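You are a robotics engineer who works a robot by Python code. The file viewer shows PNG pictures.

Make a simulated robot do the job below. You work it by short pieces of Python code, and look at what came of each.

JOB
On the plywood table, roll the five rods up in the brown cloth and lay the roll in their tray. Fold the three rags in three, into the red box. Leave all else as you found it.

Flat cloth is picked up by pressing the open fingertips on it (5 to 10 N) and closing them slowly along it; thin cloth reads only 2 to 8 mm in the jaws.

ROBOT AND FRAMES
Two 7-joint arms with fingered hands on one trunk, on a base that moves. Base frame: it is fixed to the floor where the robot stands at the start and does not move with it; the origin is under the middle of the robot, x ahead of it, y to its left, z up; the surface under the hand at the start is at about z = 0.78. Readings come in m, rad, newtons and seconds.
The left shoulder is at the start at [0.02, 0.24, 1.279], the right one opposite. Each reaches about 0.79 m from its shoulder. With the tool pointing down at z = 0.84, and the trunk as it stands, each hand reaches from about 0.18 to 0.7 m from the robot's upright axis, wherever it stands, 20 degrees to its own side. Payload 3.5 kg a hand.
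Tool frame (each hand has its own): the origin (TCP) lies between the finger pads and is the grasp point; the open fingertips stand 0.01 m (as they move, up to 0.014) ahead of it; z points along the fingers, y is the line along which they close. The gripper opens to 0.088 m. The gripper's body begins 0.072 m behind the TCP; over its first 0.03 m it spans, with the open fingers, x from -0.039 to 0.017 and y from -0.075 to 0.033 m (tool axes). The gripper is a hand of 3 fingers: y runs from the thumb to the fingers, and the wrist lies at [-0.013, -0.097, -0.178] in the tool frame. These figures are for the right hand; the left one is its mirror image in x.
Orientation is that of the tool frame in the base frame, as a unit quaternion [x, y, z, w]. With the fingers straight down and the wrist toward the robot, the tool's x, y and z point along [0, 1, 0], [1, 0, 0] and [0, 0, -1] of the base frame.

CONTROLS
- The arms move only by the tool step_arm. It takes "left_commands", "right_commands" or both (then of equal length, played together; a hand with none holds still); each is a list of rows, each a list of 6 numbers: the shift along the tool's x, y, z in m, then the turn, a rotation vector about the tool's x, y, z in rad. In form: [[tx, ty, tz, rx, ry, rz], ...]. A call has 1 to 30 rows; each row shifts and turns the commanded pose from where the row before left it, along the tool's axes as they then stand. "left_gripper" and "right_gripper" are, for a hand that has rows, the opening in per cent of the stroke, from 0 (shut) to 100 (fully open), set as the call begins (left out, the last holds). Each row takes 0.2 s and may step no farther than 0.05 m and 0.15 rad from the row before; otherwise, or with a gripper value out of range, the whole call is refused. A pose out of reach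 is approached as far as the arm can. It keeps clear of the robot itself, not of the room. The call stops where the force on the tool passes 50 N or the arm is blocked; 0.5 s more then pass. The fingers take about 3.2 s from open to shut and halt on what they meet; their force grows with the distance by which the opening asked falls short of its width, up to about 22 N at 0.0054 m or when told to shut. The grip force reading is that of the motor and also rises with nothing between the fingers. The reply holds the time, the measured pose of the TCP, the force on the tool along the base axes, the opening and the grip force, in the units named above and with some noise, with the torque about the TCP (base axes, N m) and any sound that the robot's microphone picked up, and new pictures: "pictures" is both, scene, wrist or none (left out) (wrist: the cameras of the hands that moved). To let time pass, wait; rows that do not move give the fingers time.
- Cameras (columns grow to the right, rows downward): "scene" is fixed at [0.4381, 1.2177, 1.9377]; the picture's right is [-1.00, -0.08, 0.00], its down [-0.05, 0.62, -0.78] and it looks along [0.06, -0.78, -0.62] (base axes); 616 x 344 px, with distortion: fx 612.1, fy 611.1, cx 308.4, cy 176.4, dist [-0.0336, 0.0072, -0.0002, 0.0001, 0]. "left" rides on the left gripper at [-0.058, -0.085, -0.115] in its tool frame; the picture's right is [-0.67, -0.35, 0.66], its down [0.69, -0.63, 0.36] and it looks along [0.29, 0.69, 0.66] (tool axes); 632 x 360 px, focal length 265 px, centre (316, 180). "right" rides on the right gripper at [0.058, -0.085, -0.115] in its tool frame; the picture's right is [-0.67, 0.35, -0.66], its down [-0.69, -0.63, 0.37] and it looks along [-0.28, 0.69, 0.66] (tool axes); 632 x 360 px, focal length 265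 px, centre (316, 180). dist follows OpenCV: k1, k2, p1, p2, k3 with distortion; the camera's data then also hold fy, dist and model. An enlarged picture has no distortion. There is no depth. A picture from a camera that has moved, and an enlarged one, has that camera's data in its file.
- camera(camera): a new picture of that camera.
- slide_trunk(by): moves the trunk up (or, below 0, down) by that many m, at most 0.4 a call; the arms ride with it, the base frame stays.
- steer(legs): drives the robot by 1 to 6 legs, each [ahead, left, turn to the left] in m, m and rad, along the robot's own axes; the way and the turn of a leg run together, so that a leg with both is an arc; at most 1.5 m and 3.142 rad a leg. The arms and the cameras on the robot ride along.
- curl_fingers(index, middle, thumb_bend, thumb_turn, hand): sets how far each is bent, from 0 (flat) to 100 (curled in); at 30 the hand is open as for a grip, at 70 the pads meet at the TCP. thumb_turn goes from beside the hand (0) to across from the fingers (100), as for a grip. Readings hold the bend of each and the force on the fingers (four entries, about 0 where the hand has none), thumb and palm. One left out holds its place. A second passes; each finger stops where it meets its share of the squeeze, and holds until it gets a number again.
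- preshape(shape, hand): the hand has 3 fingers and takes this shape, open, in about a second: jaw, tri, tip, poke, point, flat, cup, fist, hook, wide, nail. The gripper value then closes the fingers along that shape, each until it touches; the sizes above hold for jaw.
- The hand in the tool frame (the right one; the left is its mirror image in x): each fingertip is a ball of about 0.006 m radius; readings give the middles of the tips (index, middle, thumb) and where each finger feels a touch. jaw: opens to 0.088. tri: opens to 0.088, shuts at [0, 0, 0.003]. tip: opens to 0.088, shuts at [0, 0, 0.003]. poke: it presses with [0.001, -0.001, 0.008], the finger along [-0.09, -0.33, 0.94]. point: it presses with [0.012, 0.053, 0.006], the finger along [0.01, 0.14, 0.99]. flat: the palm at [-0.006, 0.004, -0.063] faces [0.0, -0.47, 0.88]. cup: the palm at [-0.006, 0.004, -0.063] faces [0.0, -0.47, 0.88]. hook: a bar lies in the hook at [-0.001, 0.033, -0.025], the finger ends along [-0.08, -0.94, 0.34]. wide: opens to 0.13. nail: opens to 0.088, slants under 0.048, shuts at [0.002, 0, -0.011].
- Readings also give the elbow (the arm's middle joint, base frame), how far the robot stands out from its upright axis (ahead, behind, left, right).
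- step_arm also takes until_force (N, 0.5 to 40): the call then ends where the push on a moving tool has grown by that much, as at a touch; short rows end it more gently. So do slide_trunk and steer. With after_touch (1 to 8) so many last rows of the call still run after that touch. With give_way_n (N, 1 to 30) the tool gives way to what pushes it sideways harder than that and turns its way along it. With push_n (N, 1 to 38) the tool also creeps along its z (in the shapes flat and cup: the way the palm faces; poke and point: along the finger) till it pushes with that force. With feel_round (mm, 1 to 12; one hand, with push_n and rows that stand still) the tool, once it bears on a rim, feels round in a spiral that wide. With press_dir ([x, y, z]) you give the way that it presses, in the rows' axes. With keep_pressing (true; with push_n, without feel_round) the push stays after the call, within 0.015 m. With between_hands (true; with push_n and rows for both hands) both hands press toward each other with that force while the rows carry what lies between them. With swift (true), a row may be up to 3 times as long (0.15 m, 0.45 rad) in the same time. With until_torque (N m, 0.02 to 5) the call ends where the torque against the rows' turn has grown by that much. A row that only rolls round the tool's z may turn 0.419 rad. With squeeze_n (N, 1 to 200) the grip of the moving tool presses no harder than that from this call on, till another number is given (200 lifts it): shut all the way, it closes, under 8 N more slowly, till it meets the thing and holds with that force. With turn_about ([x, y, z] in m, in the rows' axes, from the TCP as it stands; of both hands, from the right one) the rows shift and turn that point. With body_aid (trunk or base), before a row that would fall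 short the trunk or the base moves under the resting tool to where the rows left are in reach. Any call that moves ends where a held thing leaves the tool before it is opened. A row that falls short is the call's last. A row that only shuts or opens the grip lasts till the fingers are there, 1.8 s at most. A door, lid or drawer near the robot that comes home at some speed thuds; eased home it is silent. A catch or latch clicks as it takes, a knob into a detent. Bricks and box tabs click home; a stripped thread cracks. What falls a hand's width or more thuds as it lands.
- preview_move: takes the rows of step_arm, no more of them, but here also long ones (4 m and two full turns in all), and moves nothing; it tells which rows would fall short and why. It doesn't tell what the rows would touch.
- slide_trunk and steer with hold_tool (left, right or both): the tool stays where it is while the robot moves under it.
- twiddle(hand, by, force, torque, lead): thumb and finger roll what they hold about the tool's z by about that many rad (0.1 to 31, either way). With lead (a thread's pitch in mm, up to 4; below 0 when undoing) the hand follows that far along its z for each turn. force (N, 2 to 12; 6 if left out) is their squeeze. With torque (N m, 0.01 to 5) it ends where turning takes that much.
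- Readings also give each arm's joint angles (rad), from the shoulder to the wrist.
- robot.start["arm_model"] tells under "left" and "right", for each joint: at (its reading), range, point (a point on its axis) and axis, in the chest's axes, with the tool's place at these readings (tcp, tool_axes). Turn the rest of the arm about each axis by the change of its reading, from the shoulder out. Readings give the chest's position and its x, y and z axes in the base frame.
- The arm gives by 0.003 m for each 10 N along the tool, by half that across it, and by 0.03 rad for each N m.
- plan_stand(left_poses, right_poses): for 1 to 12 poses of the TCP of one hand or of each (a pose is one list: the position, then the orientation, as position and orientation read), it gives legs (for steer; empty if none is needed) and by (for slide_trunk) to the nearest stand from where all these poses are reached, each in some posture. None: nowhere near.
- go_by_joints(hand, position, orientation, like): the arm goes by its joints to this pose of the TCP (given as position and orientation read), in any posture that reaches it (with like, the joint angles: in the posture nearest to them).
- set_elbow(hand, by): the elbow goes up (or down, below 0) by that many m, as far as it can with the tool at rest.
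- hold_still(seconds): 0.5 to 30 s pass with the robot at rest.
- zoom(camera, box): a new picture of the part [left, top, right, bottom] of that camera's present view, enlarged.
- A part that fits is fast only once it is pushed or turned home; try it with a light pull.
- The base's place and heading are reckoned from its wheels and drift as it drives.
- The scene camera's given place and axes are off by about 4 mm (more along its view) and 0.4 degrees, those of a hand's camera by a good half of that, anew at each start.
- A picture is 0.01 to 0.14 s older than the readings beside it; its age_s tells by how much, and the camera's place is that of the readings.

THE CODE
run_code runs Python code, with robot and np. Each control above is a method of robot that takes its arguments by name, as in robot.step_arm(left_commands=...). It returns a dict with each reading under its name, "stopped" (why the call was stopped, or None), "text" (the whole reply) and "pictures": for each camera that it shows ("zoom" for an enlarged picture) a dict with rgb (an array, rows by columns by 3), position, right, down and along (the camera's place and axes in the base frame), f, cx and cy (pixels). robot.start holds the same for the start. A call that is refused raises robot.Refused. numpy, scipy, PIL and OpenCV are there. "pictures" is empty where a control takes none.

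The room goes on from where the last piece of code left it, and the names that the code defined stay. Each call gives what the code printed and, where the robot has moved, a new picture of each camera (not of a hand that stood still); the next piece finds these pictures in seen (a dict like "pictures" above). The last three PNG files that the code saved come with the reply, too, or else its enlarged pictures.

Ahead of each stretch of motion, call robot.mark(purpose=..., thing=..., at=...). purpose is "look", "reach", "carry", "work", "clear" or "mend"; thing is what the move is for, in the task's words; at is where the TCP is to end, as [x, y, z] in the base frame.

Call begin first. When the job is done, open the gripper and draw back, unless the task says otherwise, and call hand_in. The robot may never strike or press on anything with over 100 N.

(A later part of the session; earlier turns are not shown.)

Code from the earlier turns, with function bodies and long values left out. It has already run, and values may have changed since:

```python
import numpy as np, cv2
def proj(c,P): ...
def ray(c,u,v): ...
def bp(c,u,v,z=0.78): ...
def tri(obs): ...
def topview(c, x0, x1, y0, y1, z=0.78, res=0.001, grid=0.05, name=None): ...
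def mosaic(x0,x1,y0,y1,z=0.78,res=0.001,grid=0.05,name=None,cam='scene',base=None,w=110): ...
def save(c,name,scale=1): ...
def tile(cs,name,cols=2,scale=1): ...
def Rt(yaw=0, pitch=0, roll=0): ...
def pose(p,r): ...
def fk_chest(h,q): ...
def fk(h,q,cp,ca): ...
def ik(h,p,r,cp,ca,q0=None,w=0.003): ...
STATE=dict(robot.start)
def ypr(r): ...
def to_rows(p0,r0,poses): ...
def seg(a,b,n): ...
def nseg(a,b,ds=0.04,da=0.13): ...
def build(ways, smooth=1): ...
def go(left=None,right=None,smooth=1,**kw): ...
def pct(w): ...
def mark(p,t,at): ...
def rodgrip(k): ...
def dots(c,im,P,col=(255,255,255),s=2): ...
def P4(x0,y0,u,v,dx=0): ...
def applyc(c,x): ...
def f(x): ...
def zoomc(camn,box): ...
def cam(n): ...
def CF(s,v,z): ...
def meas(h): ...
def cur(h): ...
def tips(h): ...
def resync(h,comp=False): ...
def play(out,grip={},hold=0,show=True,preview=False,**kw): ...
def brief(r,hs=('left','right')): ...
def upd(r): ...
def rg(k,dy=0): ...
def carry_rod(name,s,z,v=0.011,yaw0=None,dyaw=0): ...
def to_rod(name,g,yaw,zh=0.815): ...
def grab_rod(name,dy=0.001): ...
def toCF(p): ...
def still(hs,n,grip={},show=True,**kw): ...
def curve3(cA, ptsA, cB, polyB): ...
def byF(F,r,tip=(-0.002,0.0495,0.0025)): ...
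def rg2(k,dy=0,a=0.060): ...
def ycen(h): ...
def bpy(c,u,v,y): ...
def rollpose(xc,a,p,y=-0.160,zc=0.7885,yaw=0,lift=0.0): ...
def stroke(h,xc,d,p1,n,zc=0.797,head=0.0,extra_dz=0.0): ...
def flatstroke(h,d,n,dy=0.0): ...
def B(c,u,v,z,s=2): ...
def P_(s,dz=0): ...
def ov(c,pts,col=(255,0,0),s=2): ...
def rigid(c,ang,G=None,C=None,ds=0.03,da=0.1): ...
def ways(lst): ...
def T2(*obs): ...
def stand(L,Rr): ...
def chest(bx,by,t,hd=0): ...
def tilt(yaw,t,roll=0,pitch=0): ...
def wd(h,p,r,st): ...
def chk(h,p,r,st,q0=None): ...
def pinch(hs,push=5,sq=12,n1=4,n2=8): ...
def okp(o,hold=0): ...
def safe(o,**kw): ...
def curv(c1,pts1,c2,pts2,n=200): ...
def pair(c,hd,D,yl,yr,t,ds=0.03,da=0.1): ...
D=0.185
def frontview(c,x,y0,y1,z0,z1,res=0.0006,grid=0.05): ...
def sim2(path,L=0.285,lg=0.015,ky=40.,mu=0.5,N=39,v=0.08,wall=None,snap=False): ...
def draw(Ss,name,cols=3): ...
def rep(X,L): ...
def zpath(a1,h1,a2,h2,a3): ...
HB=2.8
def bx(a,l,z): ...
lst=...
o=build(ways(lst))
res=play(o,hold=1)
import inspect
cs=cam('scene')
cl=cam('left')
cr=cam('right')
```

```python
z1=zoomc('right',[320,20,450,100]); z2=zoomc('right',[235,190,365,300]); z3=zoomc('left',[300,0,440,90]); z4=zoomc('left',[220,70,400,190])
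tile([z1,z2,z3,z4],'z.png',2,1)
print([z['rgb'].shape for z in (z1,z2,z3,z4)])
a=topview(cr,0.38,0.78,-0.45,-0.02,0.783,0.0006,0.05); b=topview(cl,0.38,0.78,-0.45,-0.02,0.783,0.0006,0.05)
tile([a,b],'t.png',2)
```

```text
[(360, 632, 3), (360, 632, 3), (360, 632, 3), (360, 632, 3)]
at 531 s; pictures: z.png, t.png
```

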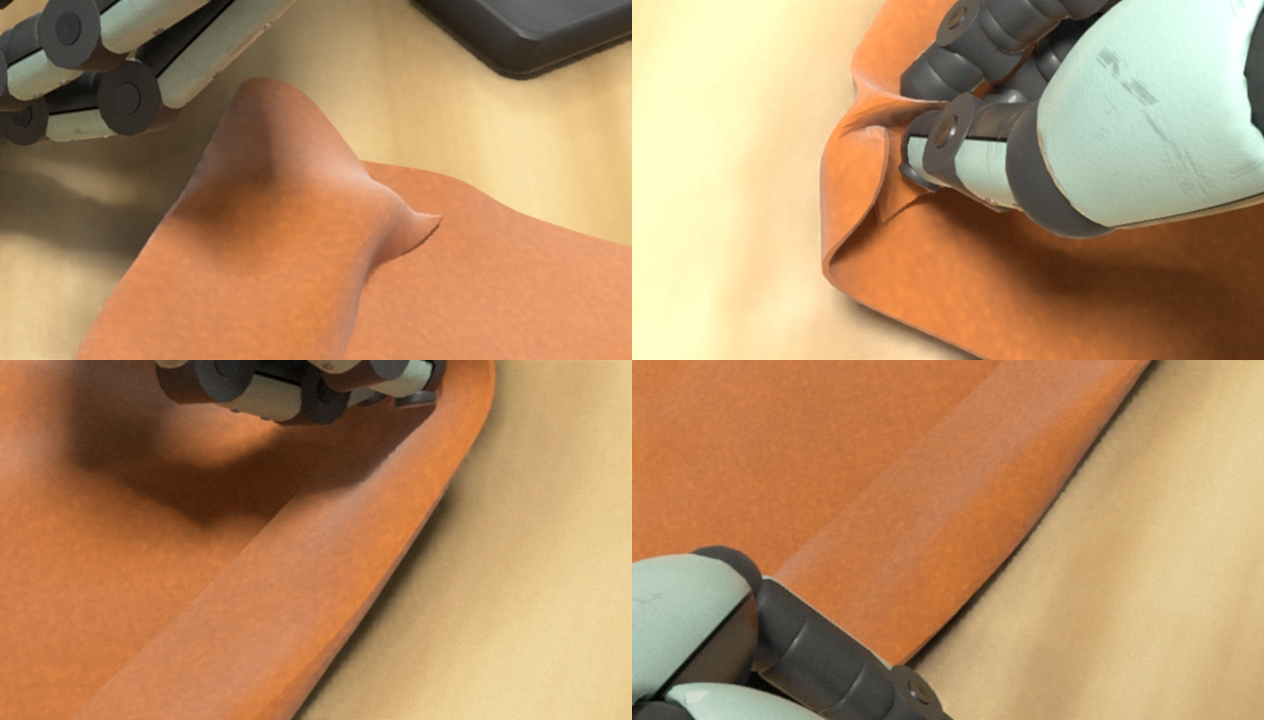

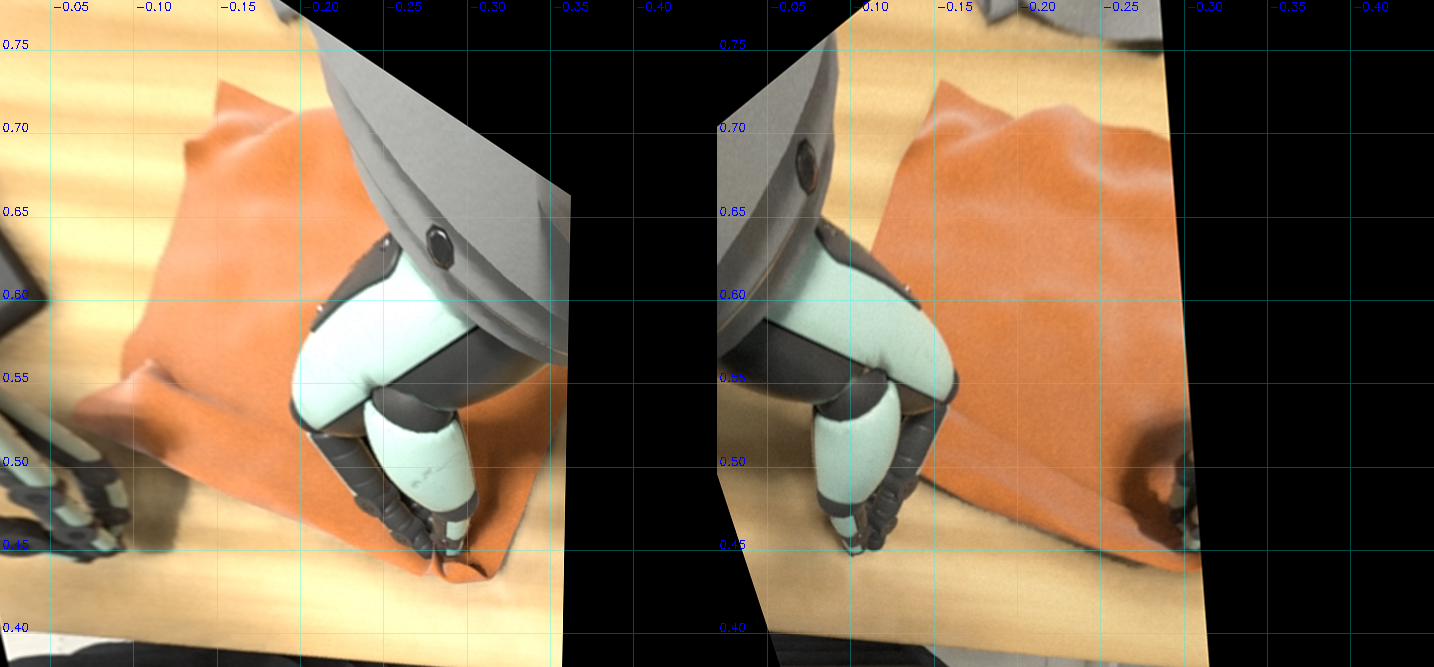

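```python
zY=zoomc('left',[40,70,130,140]); zYr=zoomc('right',[500,80,610,150])
uv=proj(cs,np.array([0.70,-0.28,0.78])); print(uv)
zs=zoomc('scene',[225,135,335,215])
tile([zY,zYr,zs],'z.png',2,1)
```

```text
[259.4977 169.5305]
at 531 s; pictures: z.png
```

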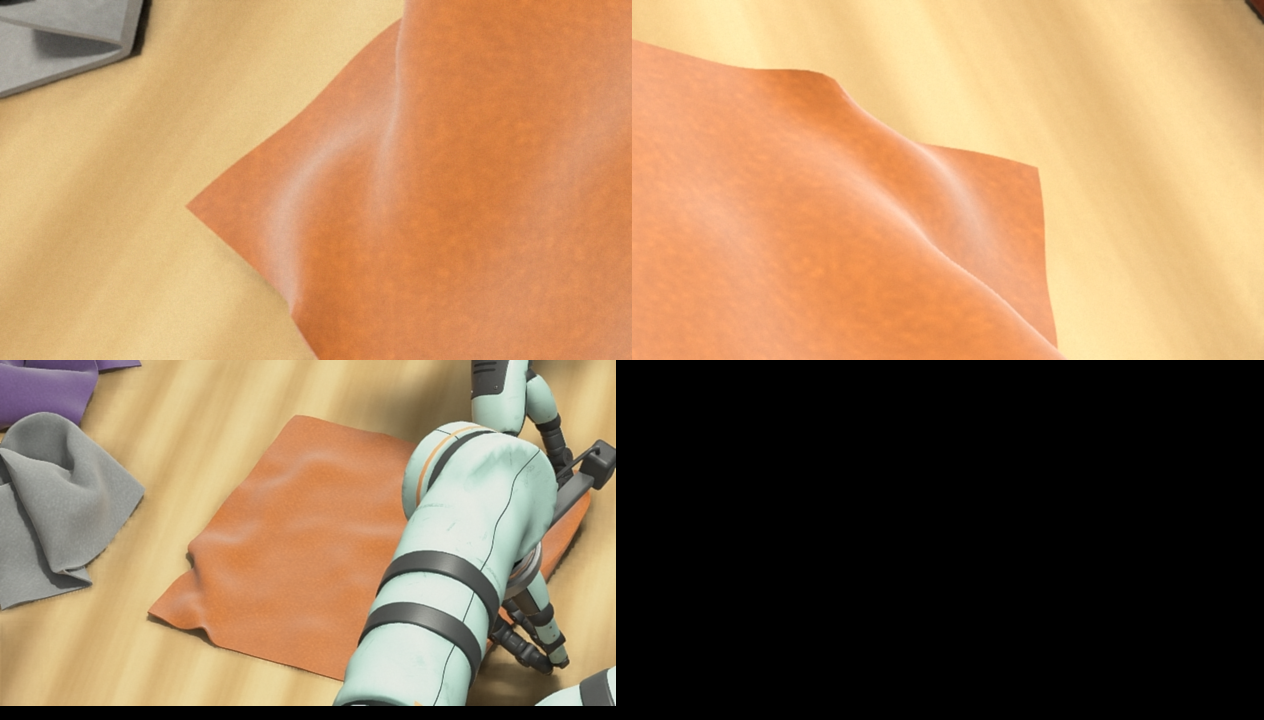

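```python
print(tri([(zY,186,207),(zYr,406,168)]), tri([(zY,186,207),(zYr,406,168),(zs,148,252)]))
print('Y scene',bp(zs,148,252,0.783),'O3',bp(zs,296,55,0.783))
print('Y edges',bp(zY,290,313,0.784),bp(zY,260,147,0.784),bp(zs,215,286,0.783),bp(zs,340,320,0.783))
print('O3 edges',bp(zs,262,110,0.783),bp(zs,385,74,0.783),bp(zs,340,62,0.783))
def wrist(h,p,r): return np.array(p)+r.apply([0.013 if h=='left' else -0.013,-0.097,-0.178])
Yc=np.array([0.731,-0.154]); O3c=np.array([0.658,-0.396])
def dirv(d): return np.array([np.cos(np.radians(d)),np.sin(np.radians(d))])
pL=np.r_[Yc-0.028*dirv(27),0.82]; pR=np.r_[O3c-0.028*dirv(-62),0.82]
rL=Rt(-63,-1); rR=Rt(28,-1)
(p0,r0),(p1,r1)=cur('left'),cur('right')
o=build({'left':[(p0+[0.0,0,0.03],r0,0.02),(np.r_[(p0[:2]+pL[:2])/2,0.86],Rt(-55,-10,-10)),(pL,rL,0.03)],'right':[(p1+[0.012,-0.003,0.03],r1,0.02),(np.r_[(p1[:2]+pR[:2])/2,0.86],Rt(45,-6,12)),(pR,rR,0.03)]})
okp(o); print(pL,pR,wrist('left',pL,rL),wrist('right',pR,rR))
```

```text
(array([ 0.7314, -0.1533,  0.7837]), [np.float64(0.0003), np.float64(0.0003)]) (array([ 0.7307, -0.1538,  0.7847]), [np.float64(0.001), np.float64(0.0002), np.float64(0.0011)])
Y scene [ 0.7317 -0.1574  0.783 ] O3 [ 0.6587 -0.3971  0.783 ]
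Y edges [ 0.6957 -0.1381  0.784 ] [ 0.7217 -0.1672  0.784 ] [ 0.681  -0.1258  0.783 ] [ 0.5936 -0.0984  0.783 ]
O3 edges [ 0.6752 -0.3258  0.783 ] [ 0.5897 -0.3785  0.783 ] [ 0.6247 -0.3909  0.783 ]
11 rows; every row is in reach
[ 0.7061 -0.1667  0.82  ] [ 0.6449 -0.3713  0.82  ] [ 0.675  -0.0772  0.9997] [ 0.5681 -0.4268  0.9997]
at 531 s; pictures: scene
```

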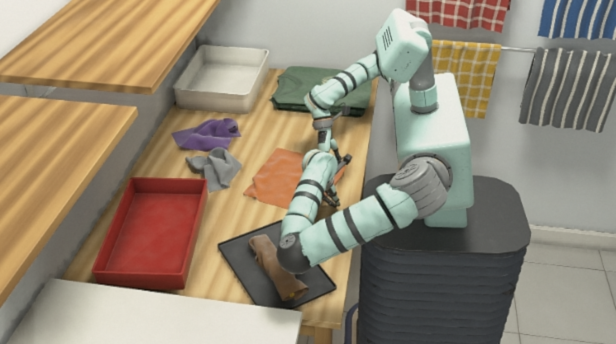

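```python
O3c=np.array([0.6585,-0.3945])
pL=np.r_[Yc-0.028*dirv(25),0.815]; pR=np.r_[O3c-0.028*dirv(-58),0.815]
rL=Rt(-65,-1); rR=Rt(32,-1)
mark('clear','orange rag',cur('right')[0])
still('right',2,grip={'right':pct(0.025)})
(p0,r0),(p1,r1)=cur('left'),cur('right')
o=build({'left':[(p0+[0.0,0,0.03],r0,0.02),(np.r_[(p0[:2]+pL[:2])/2,0.865],Rt(-55,-10,-10)),(pL+[0,0,0.015],rL,0.03),(pL,rL)],'right':[(p1+[0.008,-0.003,0.032],r1,0.02),(np.r_[(p1[:2]+pR[:2])/2,0.865],Rt(45,-6,12)),(pR+[0,0,0.015],rR,0.03),(pR,rR)]})
mark('reach','orange rag',pL)
r=safe(o,grip={'left':pct(0.025)})
cl=cam('left');cr=cam('right');cs=cam('scene')
tile([cl,cr],'lr.png',1,2)
mosaic(0.38,0.80,-0.48,-0.02,0.783,0.0006,0.05,'m.png')
```

```text
t 532.4 stopped None
  right [ 0.4552 -0.2929  0.8083] ypr [ 66.1 -15.3  30.5] F [0.27, 0.43, 1.2] gap 0.0266 gf 0.1 ff [0.0, 0.0, 0.0, 0.0, 0.0, 0.0] elb [0.323, -0.586, 1.015]
12 rows; every row is in reach
  err left [-0.2  0.  -0.6]
  err right [-0.7 -0.5  0.5]
t 535.3 stopped None
  left [ 0.7054 -0.1658  0.8144] ypr [-64.7  -1.1  -0.2] F [-1.2, 0.1, 0.8] gap 0.0241 gf 0.0 ff [0.1, 0.1, 0.1, 0.0, 0.1, 0.0] elb [0.549, 0.183, 0.969]
  right [ 0.643  -0.3713  0.8155] ypr [32.1 -1.2  0.1] F [-0.5, -0.1, 0.2] gap 0.0268 gf 0.0 ff [0.0, 0.0, 0.1, 0.0, 0.0, 0.0] elb [0.324, -0.582, 1.001]
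at 535 s; pictures: scene, right, left, lr.png, m.png
```

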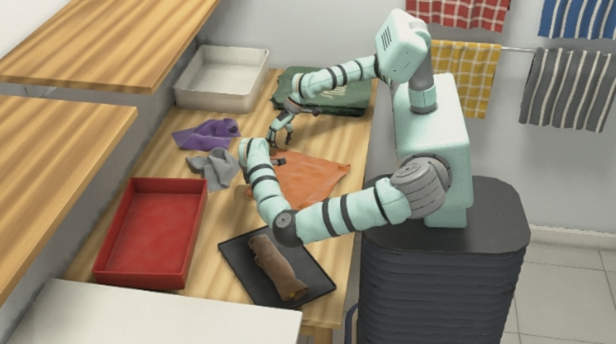

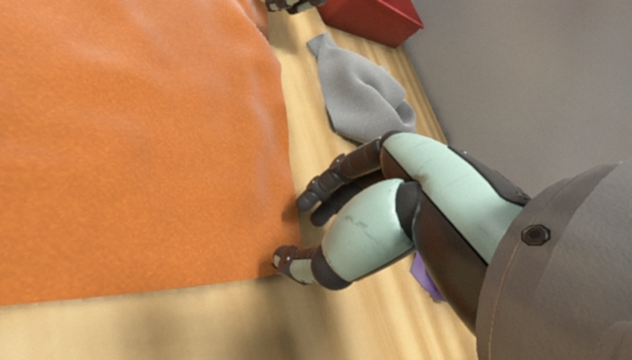

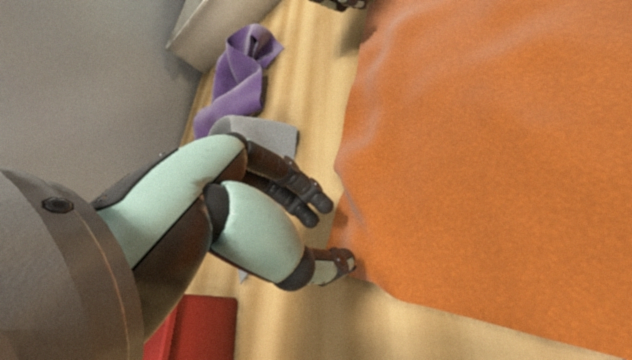

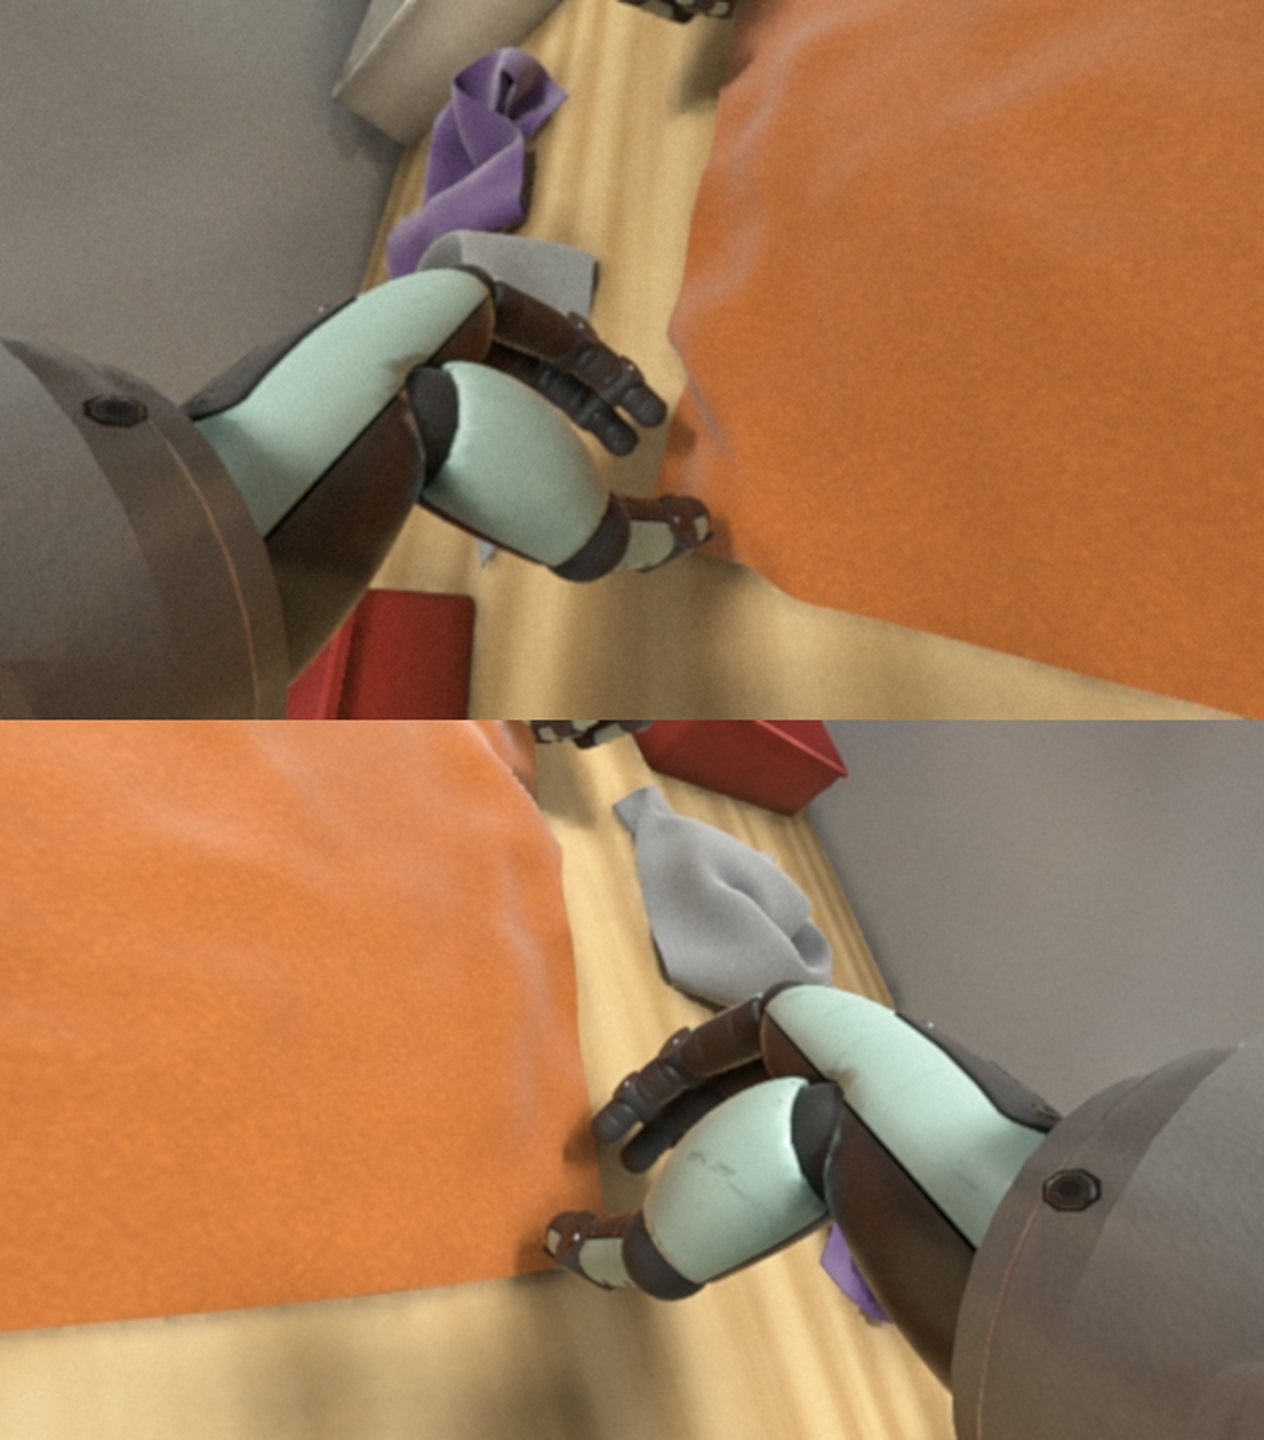

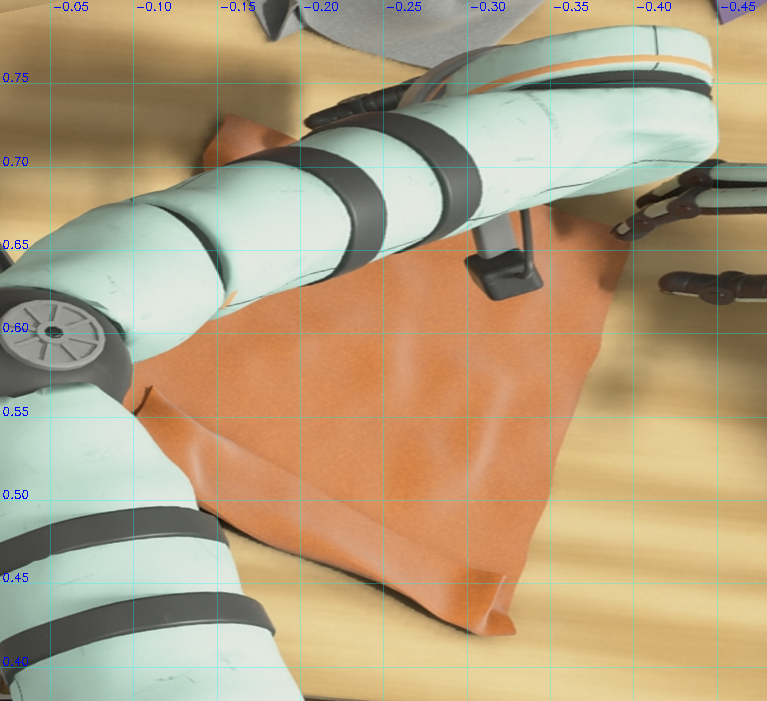

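```python
def landview(h,c,off=(0,0),z=0.783,half=0.06,res=0.00025):
    p=meas(h)[0]; x0,x1,y0,y1=p[0]-half,p[0]+half,p[1]-half,p[1]+half
    im=topview(c,x0,x1,y0,y1,z,res,0.02)
    for t in tips(h):
        cv2.circle(im,(int((y1-t[1]-off[1])/res),int((x1-t[0]-off[0])/res)),int(0.004/res),(0,255,0),1)
    return im
tile([landview('left',cl),landview('right',cr)],'t.png',2)
```

```text
at 535 s; pictures: t.png
```

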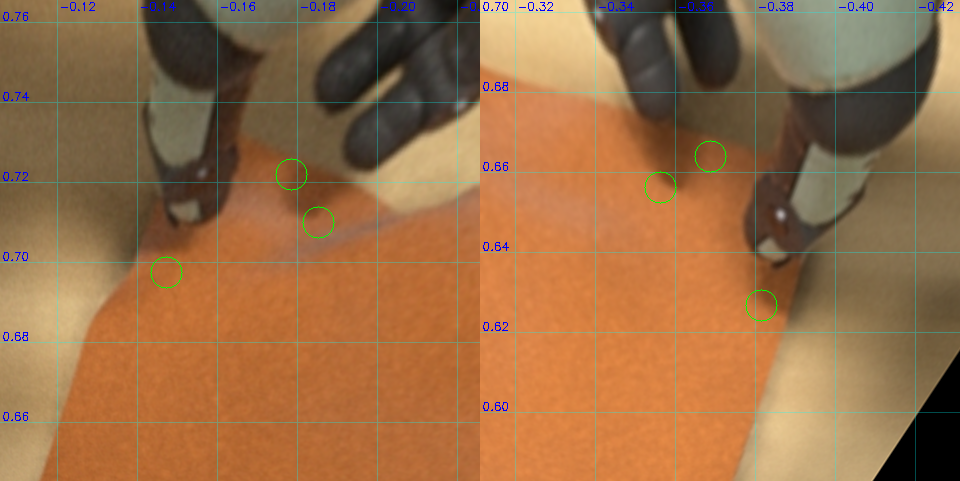

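```python
pL2=np.r_[pL[:2]+[-0.001,0.002],0.7935]; pR2=np.r_[pR[:2]+[-0.002,0.0],0.7935]
mark('reach','orange rag',pL2)
r=go(left=[(pL2,rL,0.012)],right=[(pR2,rR,0.012)])
r=pinch(['left','right'])
cl=cam('left');cr=cam('right')
tile([zoomc('left',[240,160,420,310]),zoomc('right',[212,160,392,310])],'z.png',2)
```

```text
err left [-0.6  0.  -0.4]
  err right [-0.6 -0.4  0.1]
t 536.2 stopped None
  left [ 0.704  -0.1638  0.7931] ypr [-64.7  -1.1  -0.3] F [-1.7, -1.1, 1.0] gap 0.0241 gf 0.0 ff [0.0, 0.1, 0.0, 0.1, 0.0, 0.1] elb [0.543, 0.184, 0.957]
  right [ 0.6411 -0.3712  0.7936] ypr [32.1 -1.2  0.1] F [0.3, -0.4, 0.9] gap 0.0268 gf 0.0 ff [0.0, 0.0, 0.1, 0.0, 0.0, 0.0] elb [0.32, -0.578, 0.987]
t 537.2 stopped None
  left [ 0.704  -0.1637  0.7908] ypr [-64.7  -1.   -0.2] F [-1.67, -1.16, 1.94] gap 0.0244 gf 0.0 ff [0.1, 0.0, 0.1, 0.0, 0.0, 0.0] elb [0.543, 0.184, 0.956]
  right [ 0.641  -0.3714  0.7909] ypr [32.1 -1.1  0.1] F [0.31, -0.74, 1.33] gap 0.0268 gf 0.1 ff [0.0, 0.1, 0.0, 0.0, 0.1, 0.1] elb [0.319, -0.578, 0.985]
t 541.2 stopped None
  left [ 0.7039 -0.1636  0.7903] ypr [-64.7  -1.   -0.2] F [-0.53, -2.14, 4.52] gap 0.0 gf 12.4 ff [0.0, 0.0, 0.1, 0.0, 0.0, 0.0] elb [0.543, 0.183, 0.956]
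  right [ 0.641  -0.3705  0.7904] ypr [32.1 -1.1  0.1] F [1.96, 3.23, 4.95] gap 0.0 gf 12.4 ff [0.0, 0.0, 0.0, 0.0, 0.0, 0.0] elb [0.319, -0.578, 0.985]
at 542 s; pictures: scene, right, left, z.png
```

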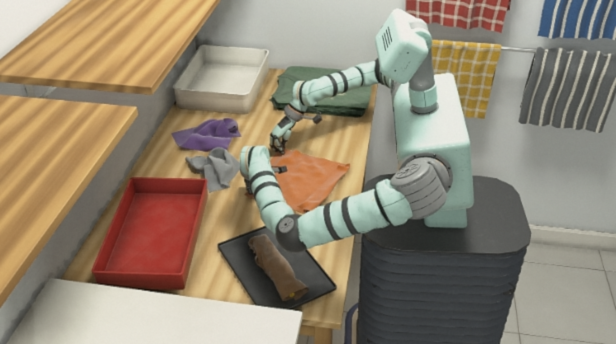

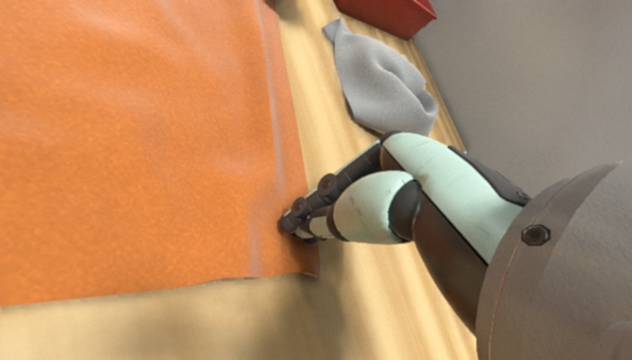

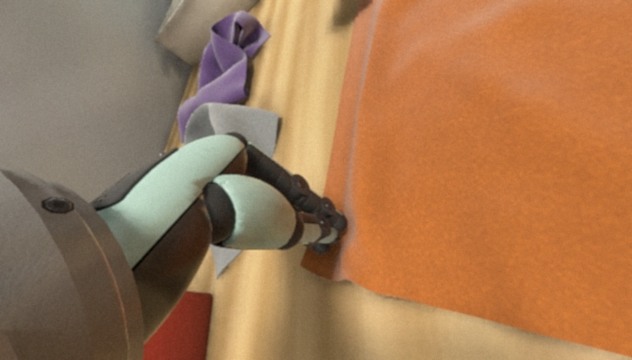

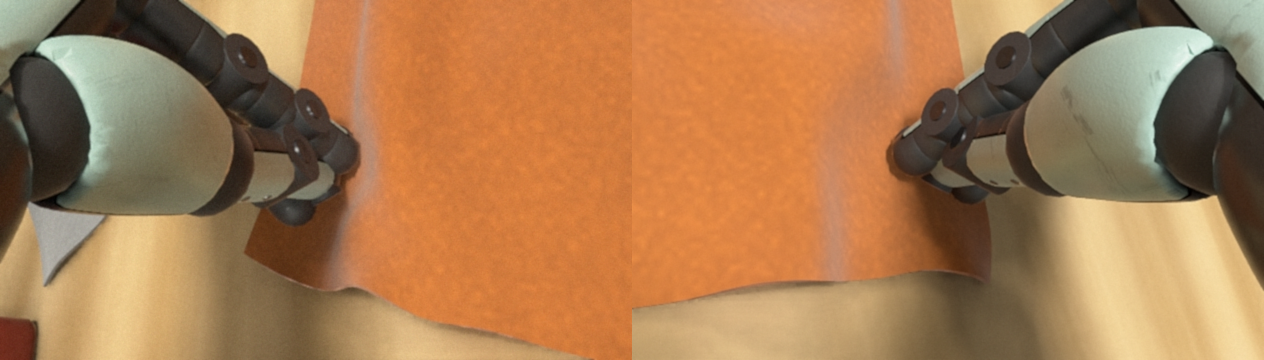

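```python
pl,pr=meas('left')[0],meas('right')[0]; c0=(pl+pr)/2; D0=np.linalg.norm(pl-pr); hd0=np.degrees(np.arctan2(*(pl-pr)[[1,0]]))-90
print(c0,D0,hd0)
yl,yr=-65-hd0,32-hd0; print(yl,yr)
W=[pair(c0+[-0.003,0,0.016],hd0,D0-0.003,yl,yr,0,0.008),pair(c0+[-0.015,0.005,0.07],hd0+1,D0-0.006,yl,yr,4,0.02)]
mark('carry','orange rag',W[-1]['left'][0])
r=safe(build(ways(W)))
cl=cam('left');cr=cam('right')
tile([zoomc('left',[240,160,420,310]),zoomc('right',[212,160,392,310])],'z.png',2)
```

```text
[ 0.6724 -0.2671  0.7903] 0.21624992485547828 -16.909880203149385
-48.090119796850615 48.909880203149385
6 rows; every row is in reach
  err left [ 0.3 -0.1 -0.7]
  err right [-0.  -0.4 -0. ]
t 543.7 stopped None
  left [ 0.6866 -0.1611  0.8596] ypr [-64.1   2.8   3. ] F [0.2, 0.4, -2.1] gap 0.0 gf 3.3 ff [0.0, 0.0, 0.1, 0.1, 0.1, 0.0] elb [0.553, 0.204, 0.979]
  right [ 0.6286 -0.3635  0.8603] ypr [33.   2.6 -3.1] F [0.7, -0.4, -0.9] gap 0.0 gf 2.9 ff [0.0, 0.1, 0.0, 0.1, 0.0, 0.1] elb [0.308, -0.593, 1.035]
at 544 s; pictures: scene, right, left, z.png
```

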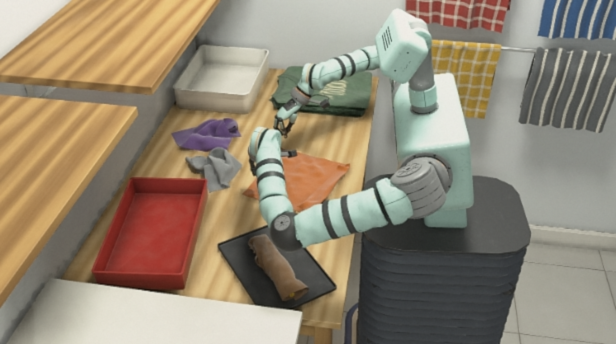

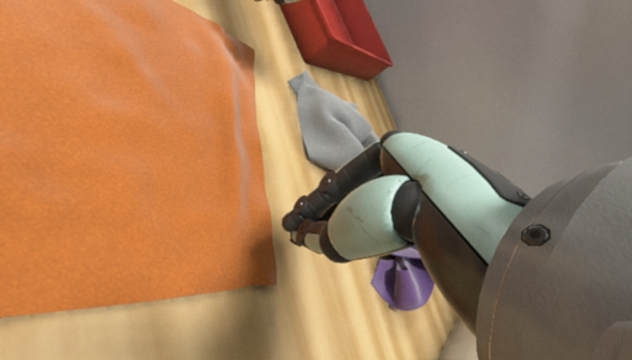

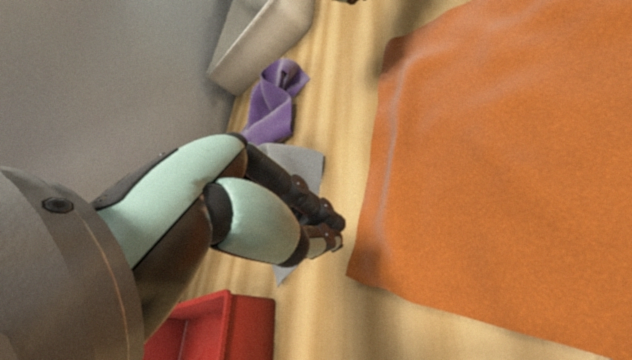

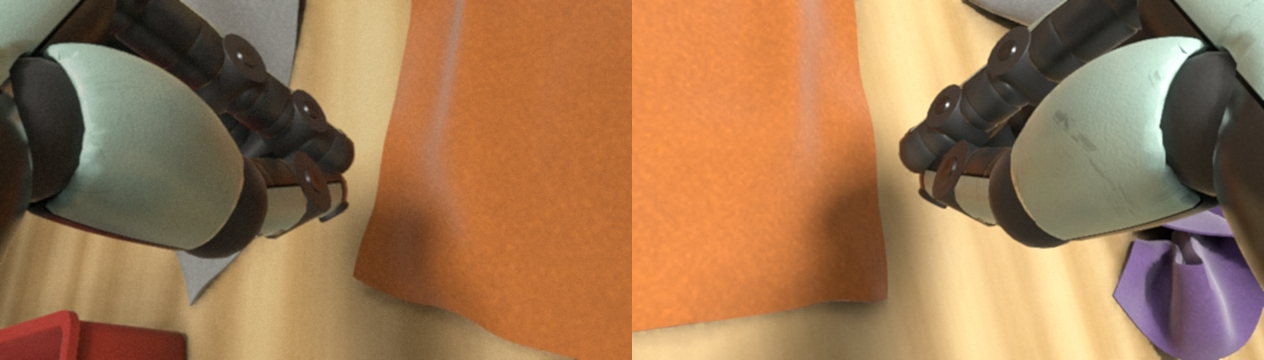

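```python
a=topview(cl,0.58,0.78,-0.45,-0.08,0.783,0.0004,0.02); b=topview(cr,0.58,0.78,-0.45,-0.08,0.783,0.0004,0.02)
tile([a,b],'t.png',1)
print(tri([(cl,347,273),(cr,254,49)]),tri([(cl,387,39),(cr,275,285)]))
print(bp(cl,347,273,0.783),bp(cr,275,285,0.783))
```

```text
(array([ 0.7347, -0.1543,  0.7835]), [np.float64(0.0002), np.float64(0.0002)]) (array([ 0.6561, -0.3996,  0.7825]), [np.float64(0.0006), np.float64(0.0006)])
[ 0.7353 -0.1545  0.783 ] [ 0.6551 -0.3993  0.783 ]
at 544 s; pictures: t.png
```

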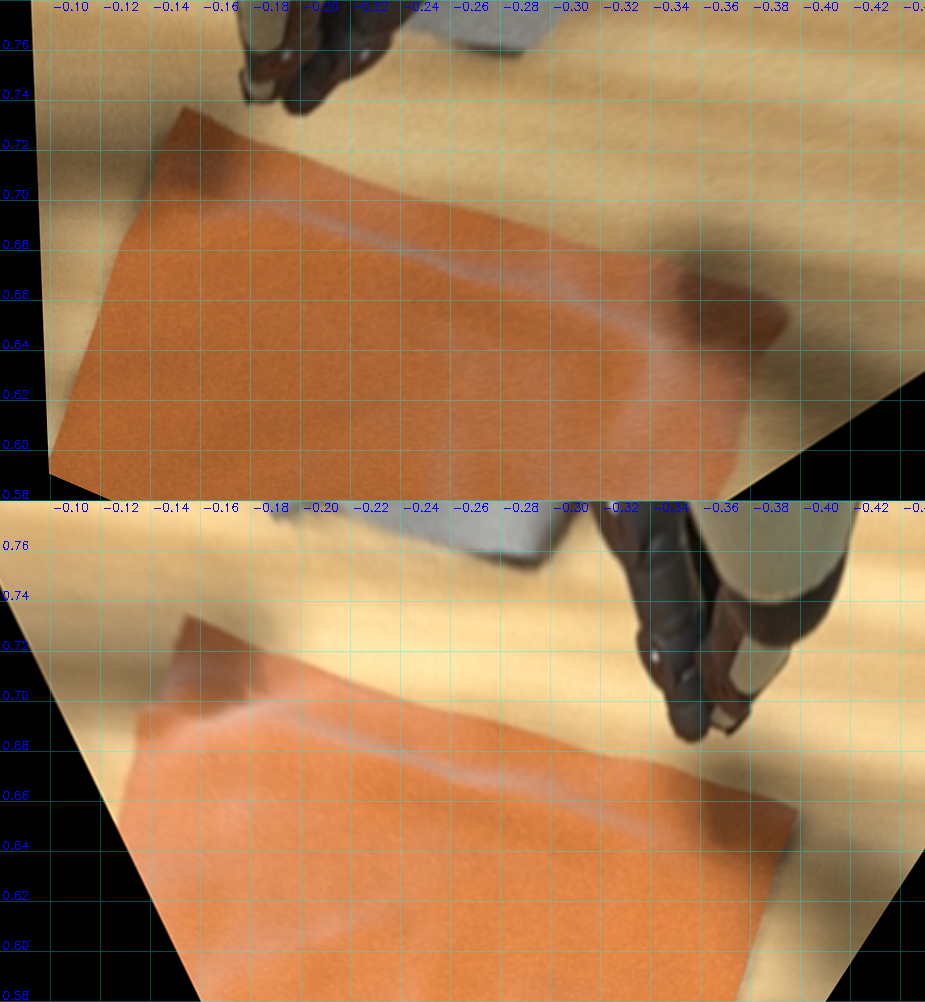

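```python
def press(hs,push=6,minF=4.8,n=4,tries=4):
    for k in range(tries):
        r=still(hs,n,push_n=push,show=False)
        F=[r.get(h+'_mean force',r[h+'_contact_force'])[2] for h in hs]
        print('  press',k,[round(r[h+'_position'][2],4) for h in hs],F,[r[h+'_finger forces'] for h in hs])
        if r['stopped'] or min(F)>=minF: break
        n=3
    return r
def shut(hs,push=6,sq=12,drift=0.0,n=8):
    a={h+'_commands':[[0,drift/5,0,0,0,0]]*5+[[0.]*6]*(n-5) for h in hs}; a.update({h+'_gripper':0. for h in hs})
    r=upd(robot.step_arm(**a,push_n=push,squeeze_n=sq))
    for h in hs: resync(h,True)
    brief(r,hs); return r
Yc=np.array([0.735,-0.154]); O3c=np.array([0.6555,-0.3993])
rL=Rt(-65,-1); rR=Rt(30,-1)
pL=np.r_[Yc-0.029*dirv(25)-0.002*dirv(-65),0.7915]; pR=np.r_[O3c-0.029*dirv(-60)-0.002*dirv(30),0.7915]
mark('mend','orange rag',pL)
r=safe(build({'left':[(pL+[0,0,0.018],rL,0.013),(pL,rL,0.008)],'right':[(pR+[0,0,0.018],rR,0.013),(pR,rR,0.008)]}),grip={'left':pct(0.025),'right':pct(0.025)})
r=press(['left','right'])
cl=cam('left');cr=cam('right')
tile([zoomc('left',[240,160,420,310]),zoomc('right',[212,160,392,310])],'z.png',2)
print(tips('left'),tips('right'))
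```

```text
8 rows; every row is in reach
  err left [ 0.2 -0.8 -0.5]
  err right [0.1 0.2 0.1]
t 545.9 stopped None
  left [ 0.7081 -0.1652  0.791 ] ypr [-65.   -0.9  -0. ] F [-0.3, 1.9, 0.8] gap 0.0266 gf 0.0 ff [0.1, 0.0, 0.0, 0.1, 0.0, 0.0] elb [0.544, 0.181, 0.958]
  right [ 0.6394 -0.375   0.7916] ypr [29.8 -1.  -0.1] F [-0.1, -0.9, 0.5] gap 0.0246 gf 0.1 ff [0.0, 0.0, 0.1, 0.0, 0.0, 0.1] elb [0.316, -0.58, 0.989]
  press 0 [0.7907, 0.7907] [4.25, 4.61] [[0.1, 0.1, 0.0, 0.1, 0.0, 0.0], [0.0, 0.0, 0.1, 0.0, 0.0, 0.0]]
  press 1 [0.7905, 0.7912] [6.25, 6.9] [[0.0, 0.0, 0.0, 0.1, 0.0, 0.0], [0.0, 0.0, 0.1, 0.1, 0.0, 0.0]]
[[ 0.7116 -0.1829  0.7871]
 [ 0.7245 -0.177   0.7866]
 [ 0.6995 -0.147   0.789 ]] [[ 0.6532 -0.3623  0.7877]
 [ 0.6604 -0.3753  0.7885]
 [ 0.6234 -0.385   0.7889]]
at 548 s; pictures: scene, right, left, z.png
```

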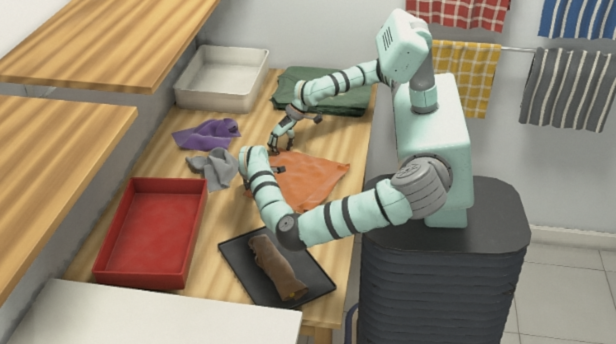

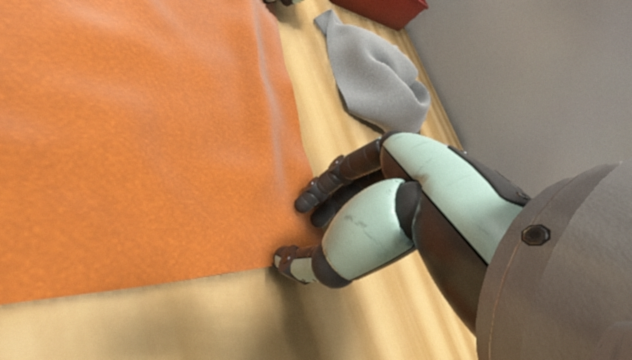

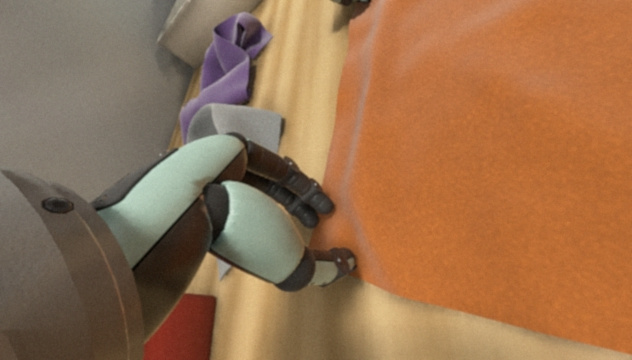

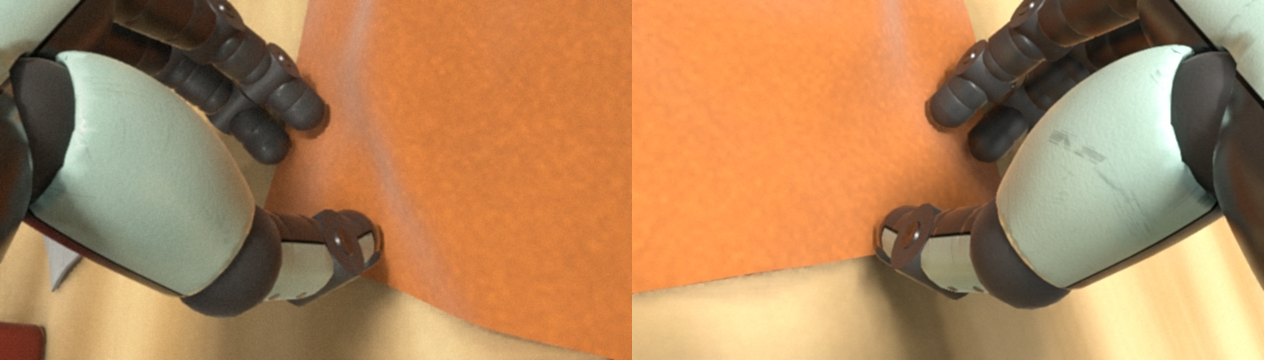

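```python
print(r['text'])
rr=robot.camera(camera='left'); print([k for k in rr]); 
```

```text
time_s: 547.7
left_position: [0.7077, -0.1648, 0.7905]
left_orientation: [0.976, 0.216, -0.001, -0.005]
left_contact_force: [0.4, -0.1, 5.8]
left_mean force: [-0.62, -0.14, 6.25]
left_moment: [-0.03, -0.27, 0.28]
left_finger_gap: 0.0262
left_gripper_force: 0.1
left_shape: jaw
left_bend: [59.0, 59.0, 58.0, 100.0]
left_finger forces: [0.0, 0.0, 0.0, 0.1, 0.0, 0.0]
left_fingertips: [[-0.0041, 0.0181, 0.0032], [0.0101, 0.0182, 0.0037], [0.0001, -0.0196, 0.0017]]
left_joint angles: [1.258, 0.309, -1.0, 1.377, 1.342, -1.22, 0.379]
left_elbow: [0.543, 0.181, 0.957]
right_position: [0.6395, -0.3753, 0.7912]
right_orientation: [0.501, 0.865, -0.006, -0.003]
right_contact_force: [0.4, -1.6, 7.7]
right_mean force: [0.38, -1.19, 6.9]
right_moment: [0.1, -0.08, 0.17]
right_finger_gap: 0.0237
right_gripper_force: 0.1
right_shape: jaw
right_bend: [59.0, 59.0, 59.0, 100.0]
right_finger forces: [0.0, 0.0, 0.1, 0.1, 0.0, 0.0]
right_fingertips: [[0.0045, 0.0184, 0.0033], [-0.0104, 0.0182, 0.0025], [-0.0004, -0.0188, 0.0026]]
right_joint angles: [0.258, 1.262, -0.243, 2.075, 1.405, -1.084, 0.433]
right_elbow: [0.315, -0.579, 0.988]
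left joints allow a turn about the tool's z of: [1.047, -1.92]
right joints allow a turn about the tool's z of: [1.396, -4.538]
trunk travel left (down, up): [-0.174, 0.281]
robot x, y, heading: [0.181, -0.0572, 0.004]
stands out: [0.56, 0.26, 0.31, 0.6]
chest position: [0.2175, -0.0598, 1.0939]
chest axes: [[0.9781, 0.0049, -0.2082], [-0.0048, 1.0, 0.001], [0.2082, 0.0, 0.9781]]
['stopped', 'text', 'taken', 'pictures']
at 548 s; pictures: none, as the robot has not moved
```

```python
rv=(Rt(-65,-1).inv()*Rt(-65,1.2)).as_rotvec(); print(rv)
mark('mend','orange rag',pL)
r=upd(robot.step_arm(left_commands=[[0,0,0,*rv]]+[[0.]*6]*3,right_commands=[[0,0,0,*rv]]+[[0.]*6]*3,push_n=7)); brief(r)
r=shut(['left','right'],push=7,drift=0.008)
cl=cam('left');cr=cam('right')
tile([zoomc('left',[240,160,420,310]),zoomc('right',[212,160,392,310])],'z.png',2)
```

```text
[-0.0384  0.     -0.    ]
t 549.0 stopped None
  left [ 0.7083 -0.1639  0.7899] ypr [-65.    1.1   0.2] F [0.17, 0.15, 6.38] gap 0.0236 gf 4.0 ff [0.0, 0.1, 0.0, 0.1, 0.0, 0.0] elb [0.54, 0.186, 0.952]
  right [ 0.639  -0.3755  0.7907] ypr [29.7  1.2 -0.1] F [0.08, -0.77, 5.57] gap 0.0244 gf 0.2 ff [0.0, 0.0, 0.0, 0.0, 0.1, 0.1] elb [0.308, -0.58, 0.985]
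t 551.2 stopped None
  left [ 0.7116 -0.1716  0.7888] ypr [-65.    1.4   0.2] F [-0.29, 0.28, 8.68] gap 0.0034 gf 12.2 ff [0.1, 0.0, 0.0, 0.0, 0.1, 0.0] elb [0.541, 0.178, 0.953]
  right [ 0.6465 -0.3707  0.7902] ypr [29.8  1.4  0. ] F [0.35, -0.62, 5.55] gap 0.0 gf 12.0 ff [0.0, 0.1, 0.0, 0.0, 0.0, 0.0] elb [0.315, -0.577, 0.98]
at 552 s; pictures: scene, right, left, z.png
```

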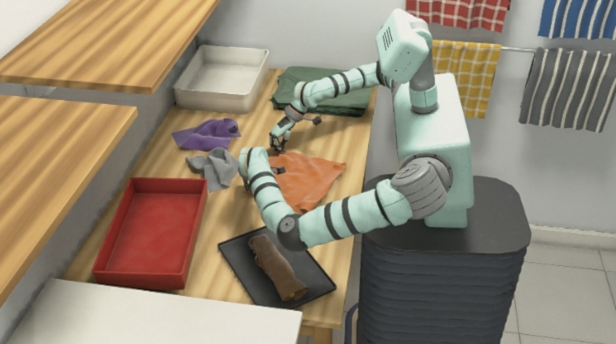

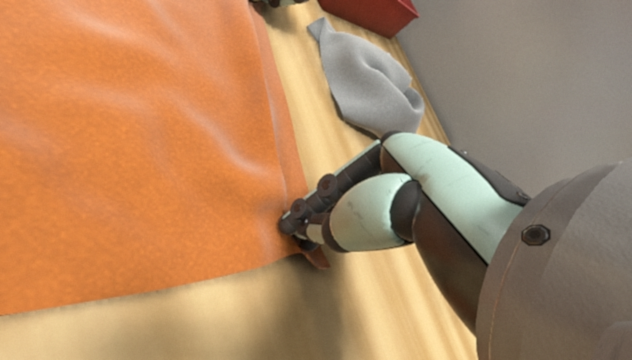

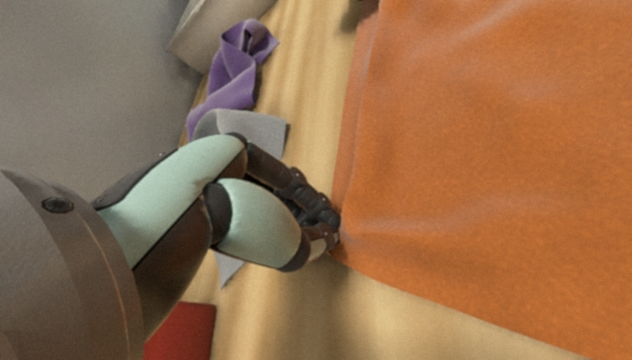

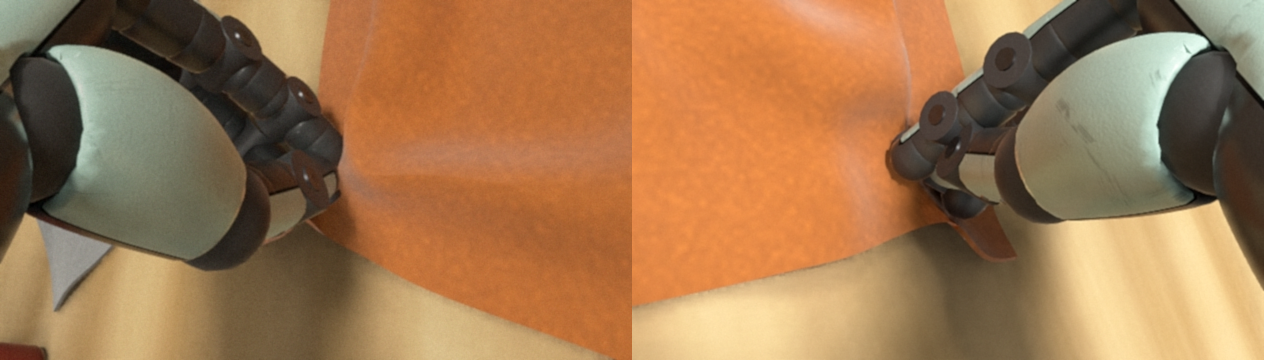

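```python
pr=meas('right')[0]; u,v=proj(cl,pr); us,vs=proj(cam('scene'),pr)
tile([zoomc('right',[260,205,365,280]),zoomc('left',[u-50,max(0,v-30),u+50,max(0,v-30)+57]),zoomc('scene',[us-45,vs-30,us+55,vs+26]),zoomc('left',[280,195,385,270])],'z.png',2)
print(STATE['right_fingertips'],STATE['right_bend'],STATE['left_fingertips'],STATE['left_bend'])
```

```text
[[0.0091, -0.0029, 0.0022], [-0.0094, -0.001, 0.0032], [-0.0002, 0.0033, 0.0009]] [72.0, 72.0, 70.0, 100.0] [[-0.0048, 0.0022, 0.0021], [0.0096, 0.0039, 0.0021], [-0.0001, -0.0021, 0.0]] [71.0, 71.0, 72.0, 100.0]
at 554 s; pictures: z.png
```

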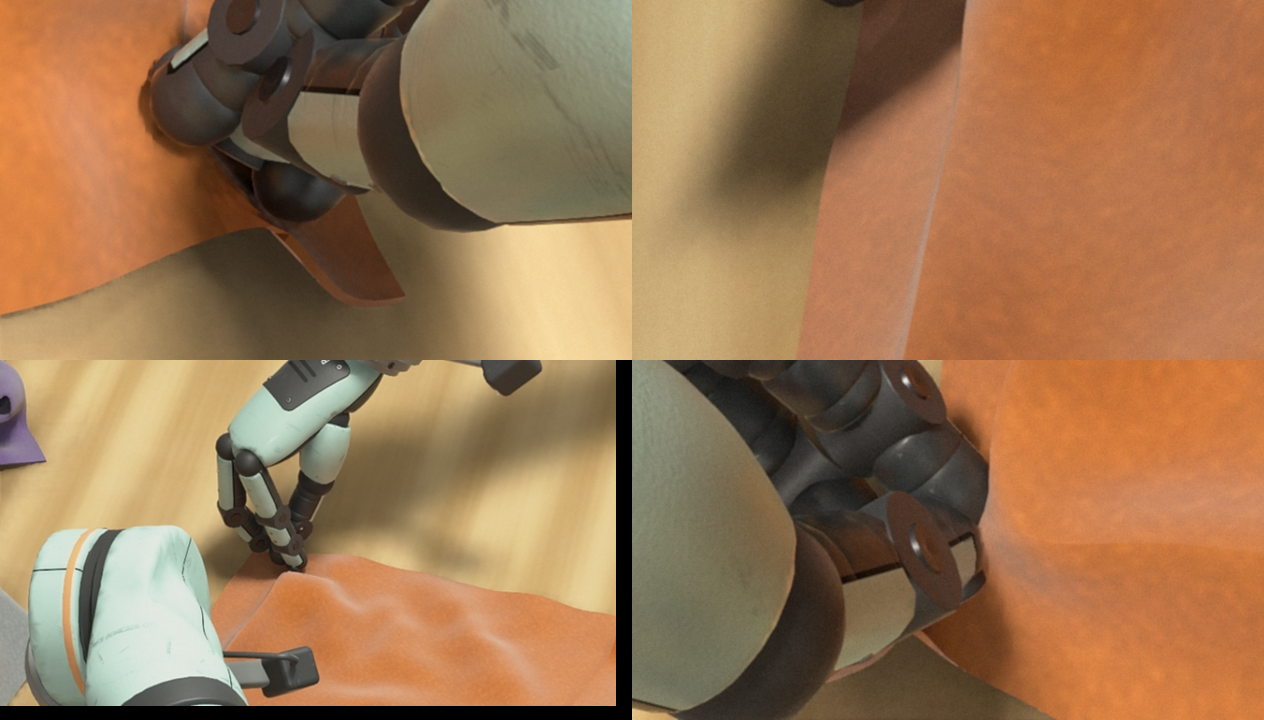

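```python
p,rr_=cur('right'); pm=meas('right')[0]
mark('mend','orange rag',pm+[0,0,0.02])
r=go(right=[(pm+[0.0,0.002,0.02],rr_,0.008)])
cr=cam('right'); 
tile([zoomc('right',[212,160,392,310]),zoomc('scene',[us-45,vs-30,us+55,vs+26])],'z.png',2)
```

```text
err right [-0.3 -0.9 -0.5]
t 555.7 stopped None
  right [ 0.6462 -0.3696  0.8097] ypr [29.8  1.4  0. ] F [0.8, 0.2, -1.2] gap 0.0 gf 3.1 ff [0.1, 0.0, 0.1, 0.0, 0.0, 0.0] elb [0.318, -0.581, 0.994]
at 556 s; pictures: scene, right, z.png
```

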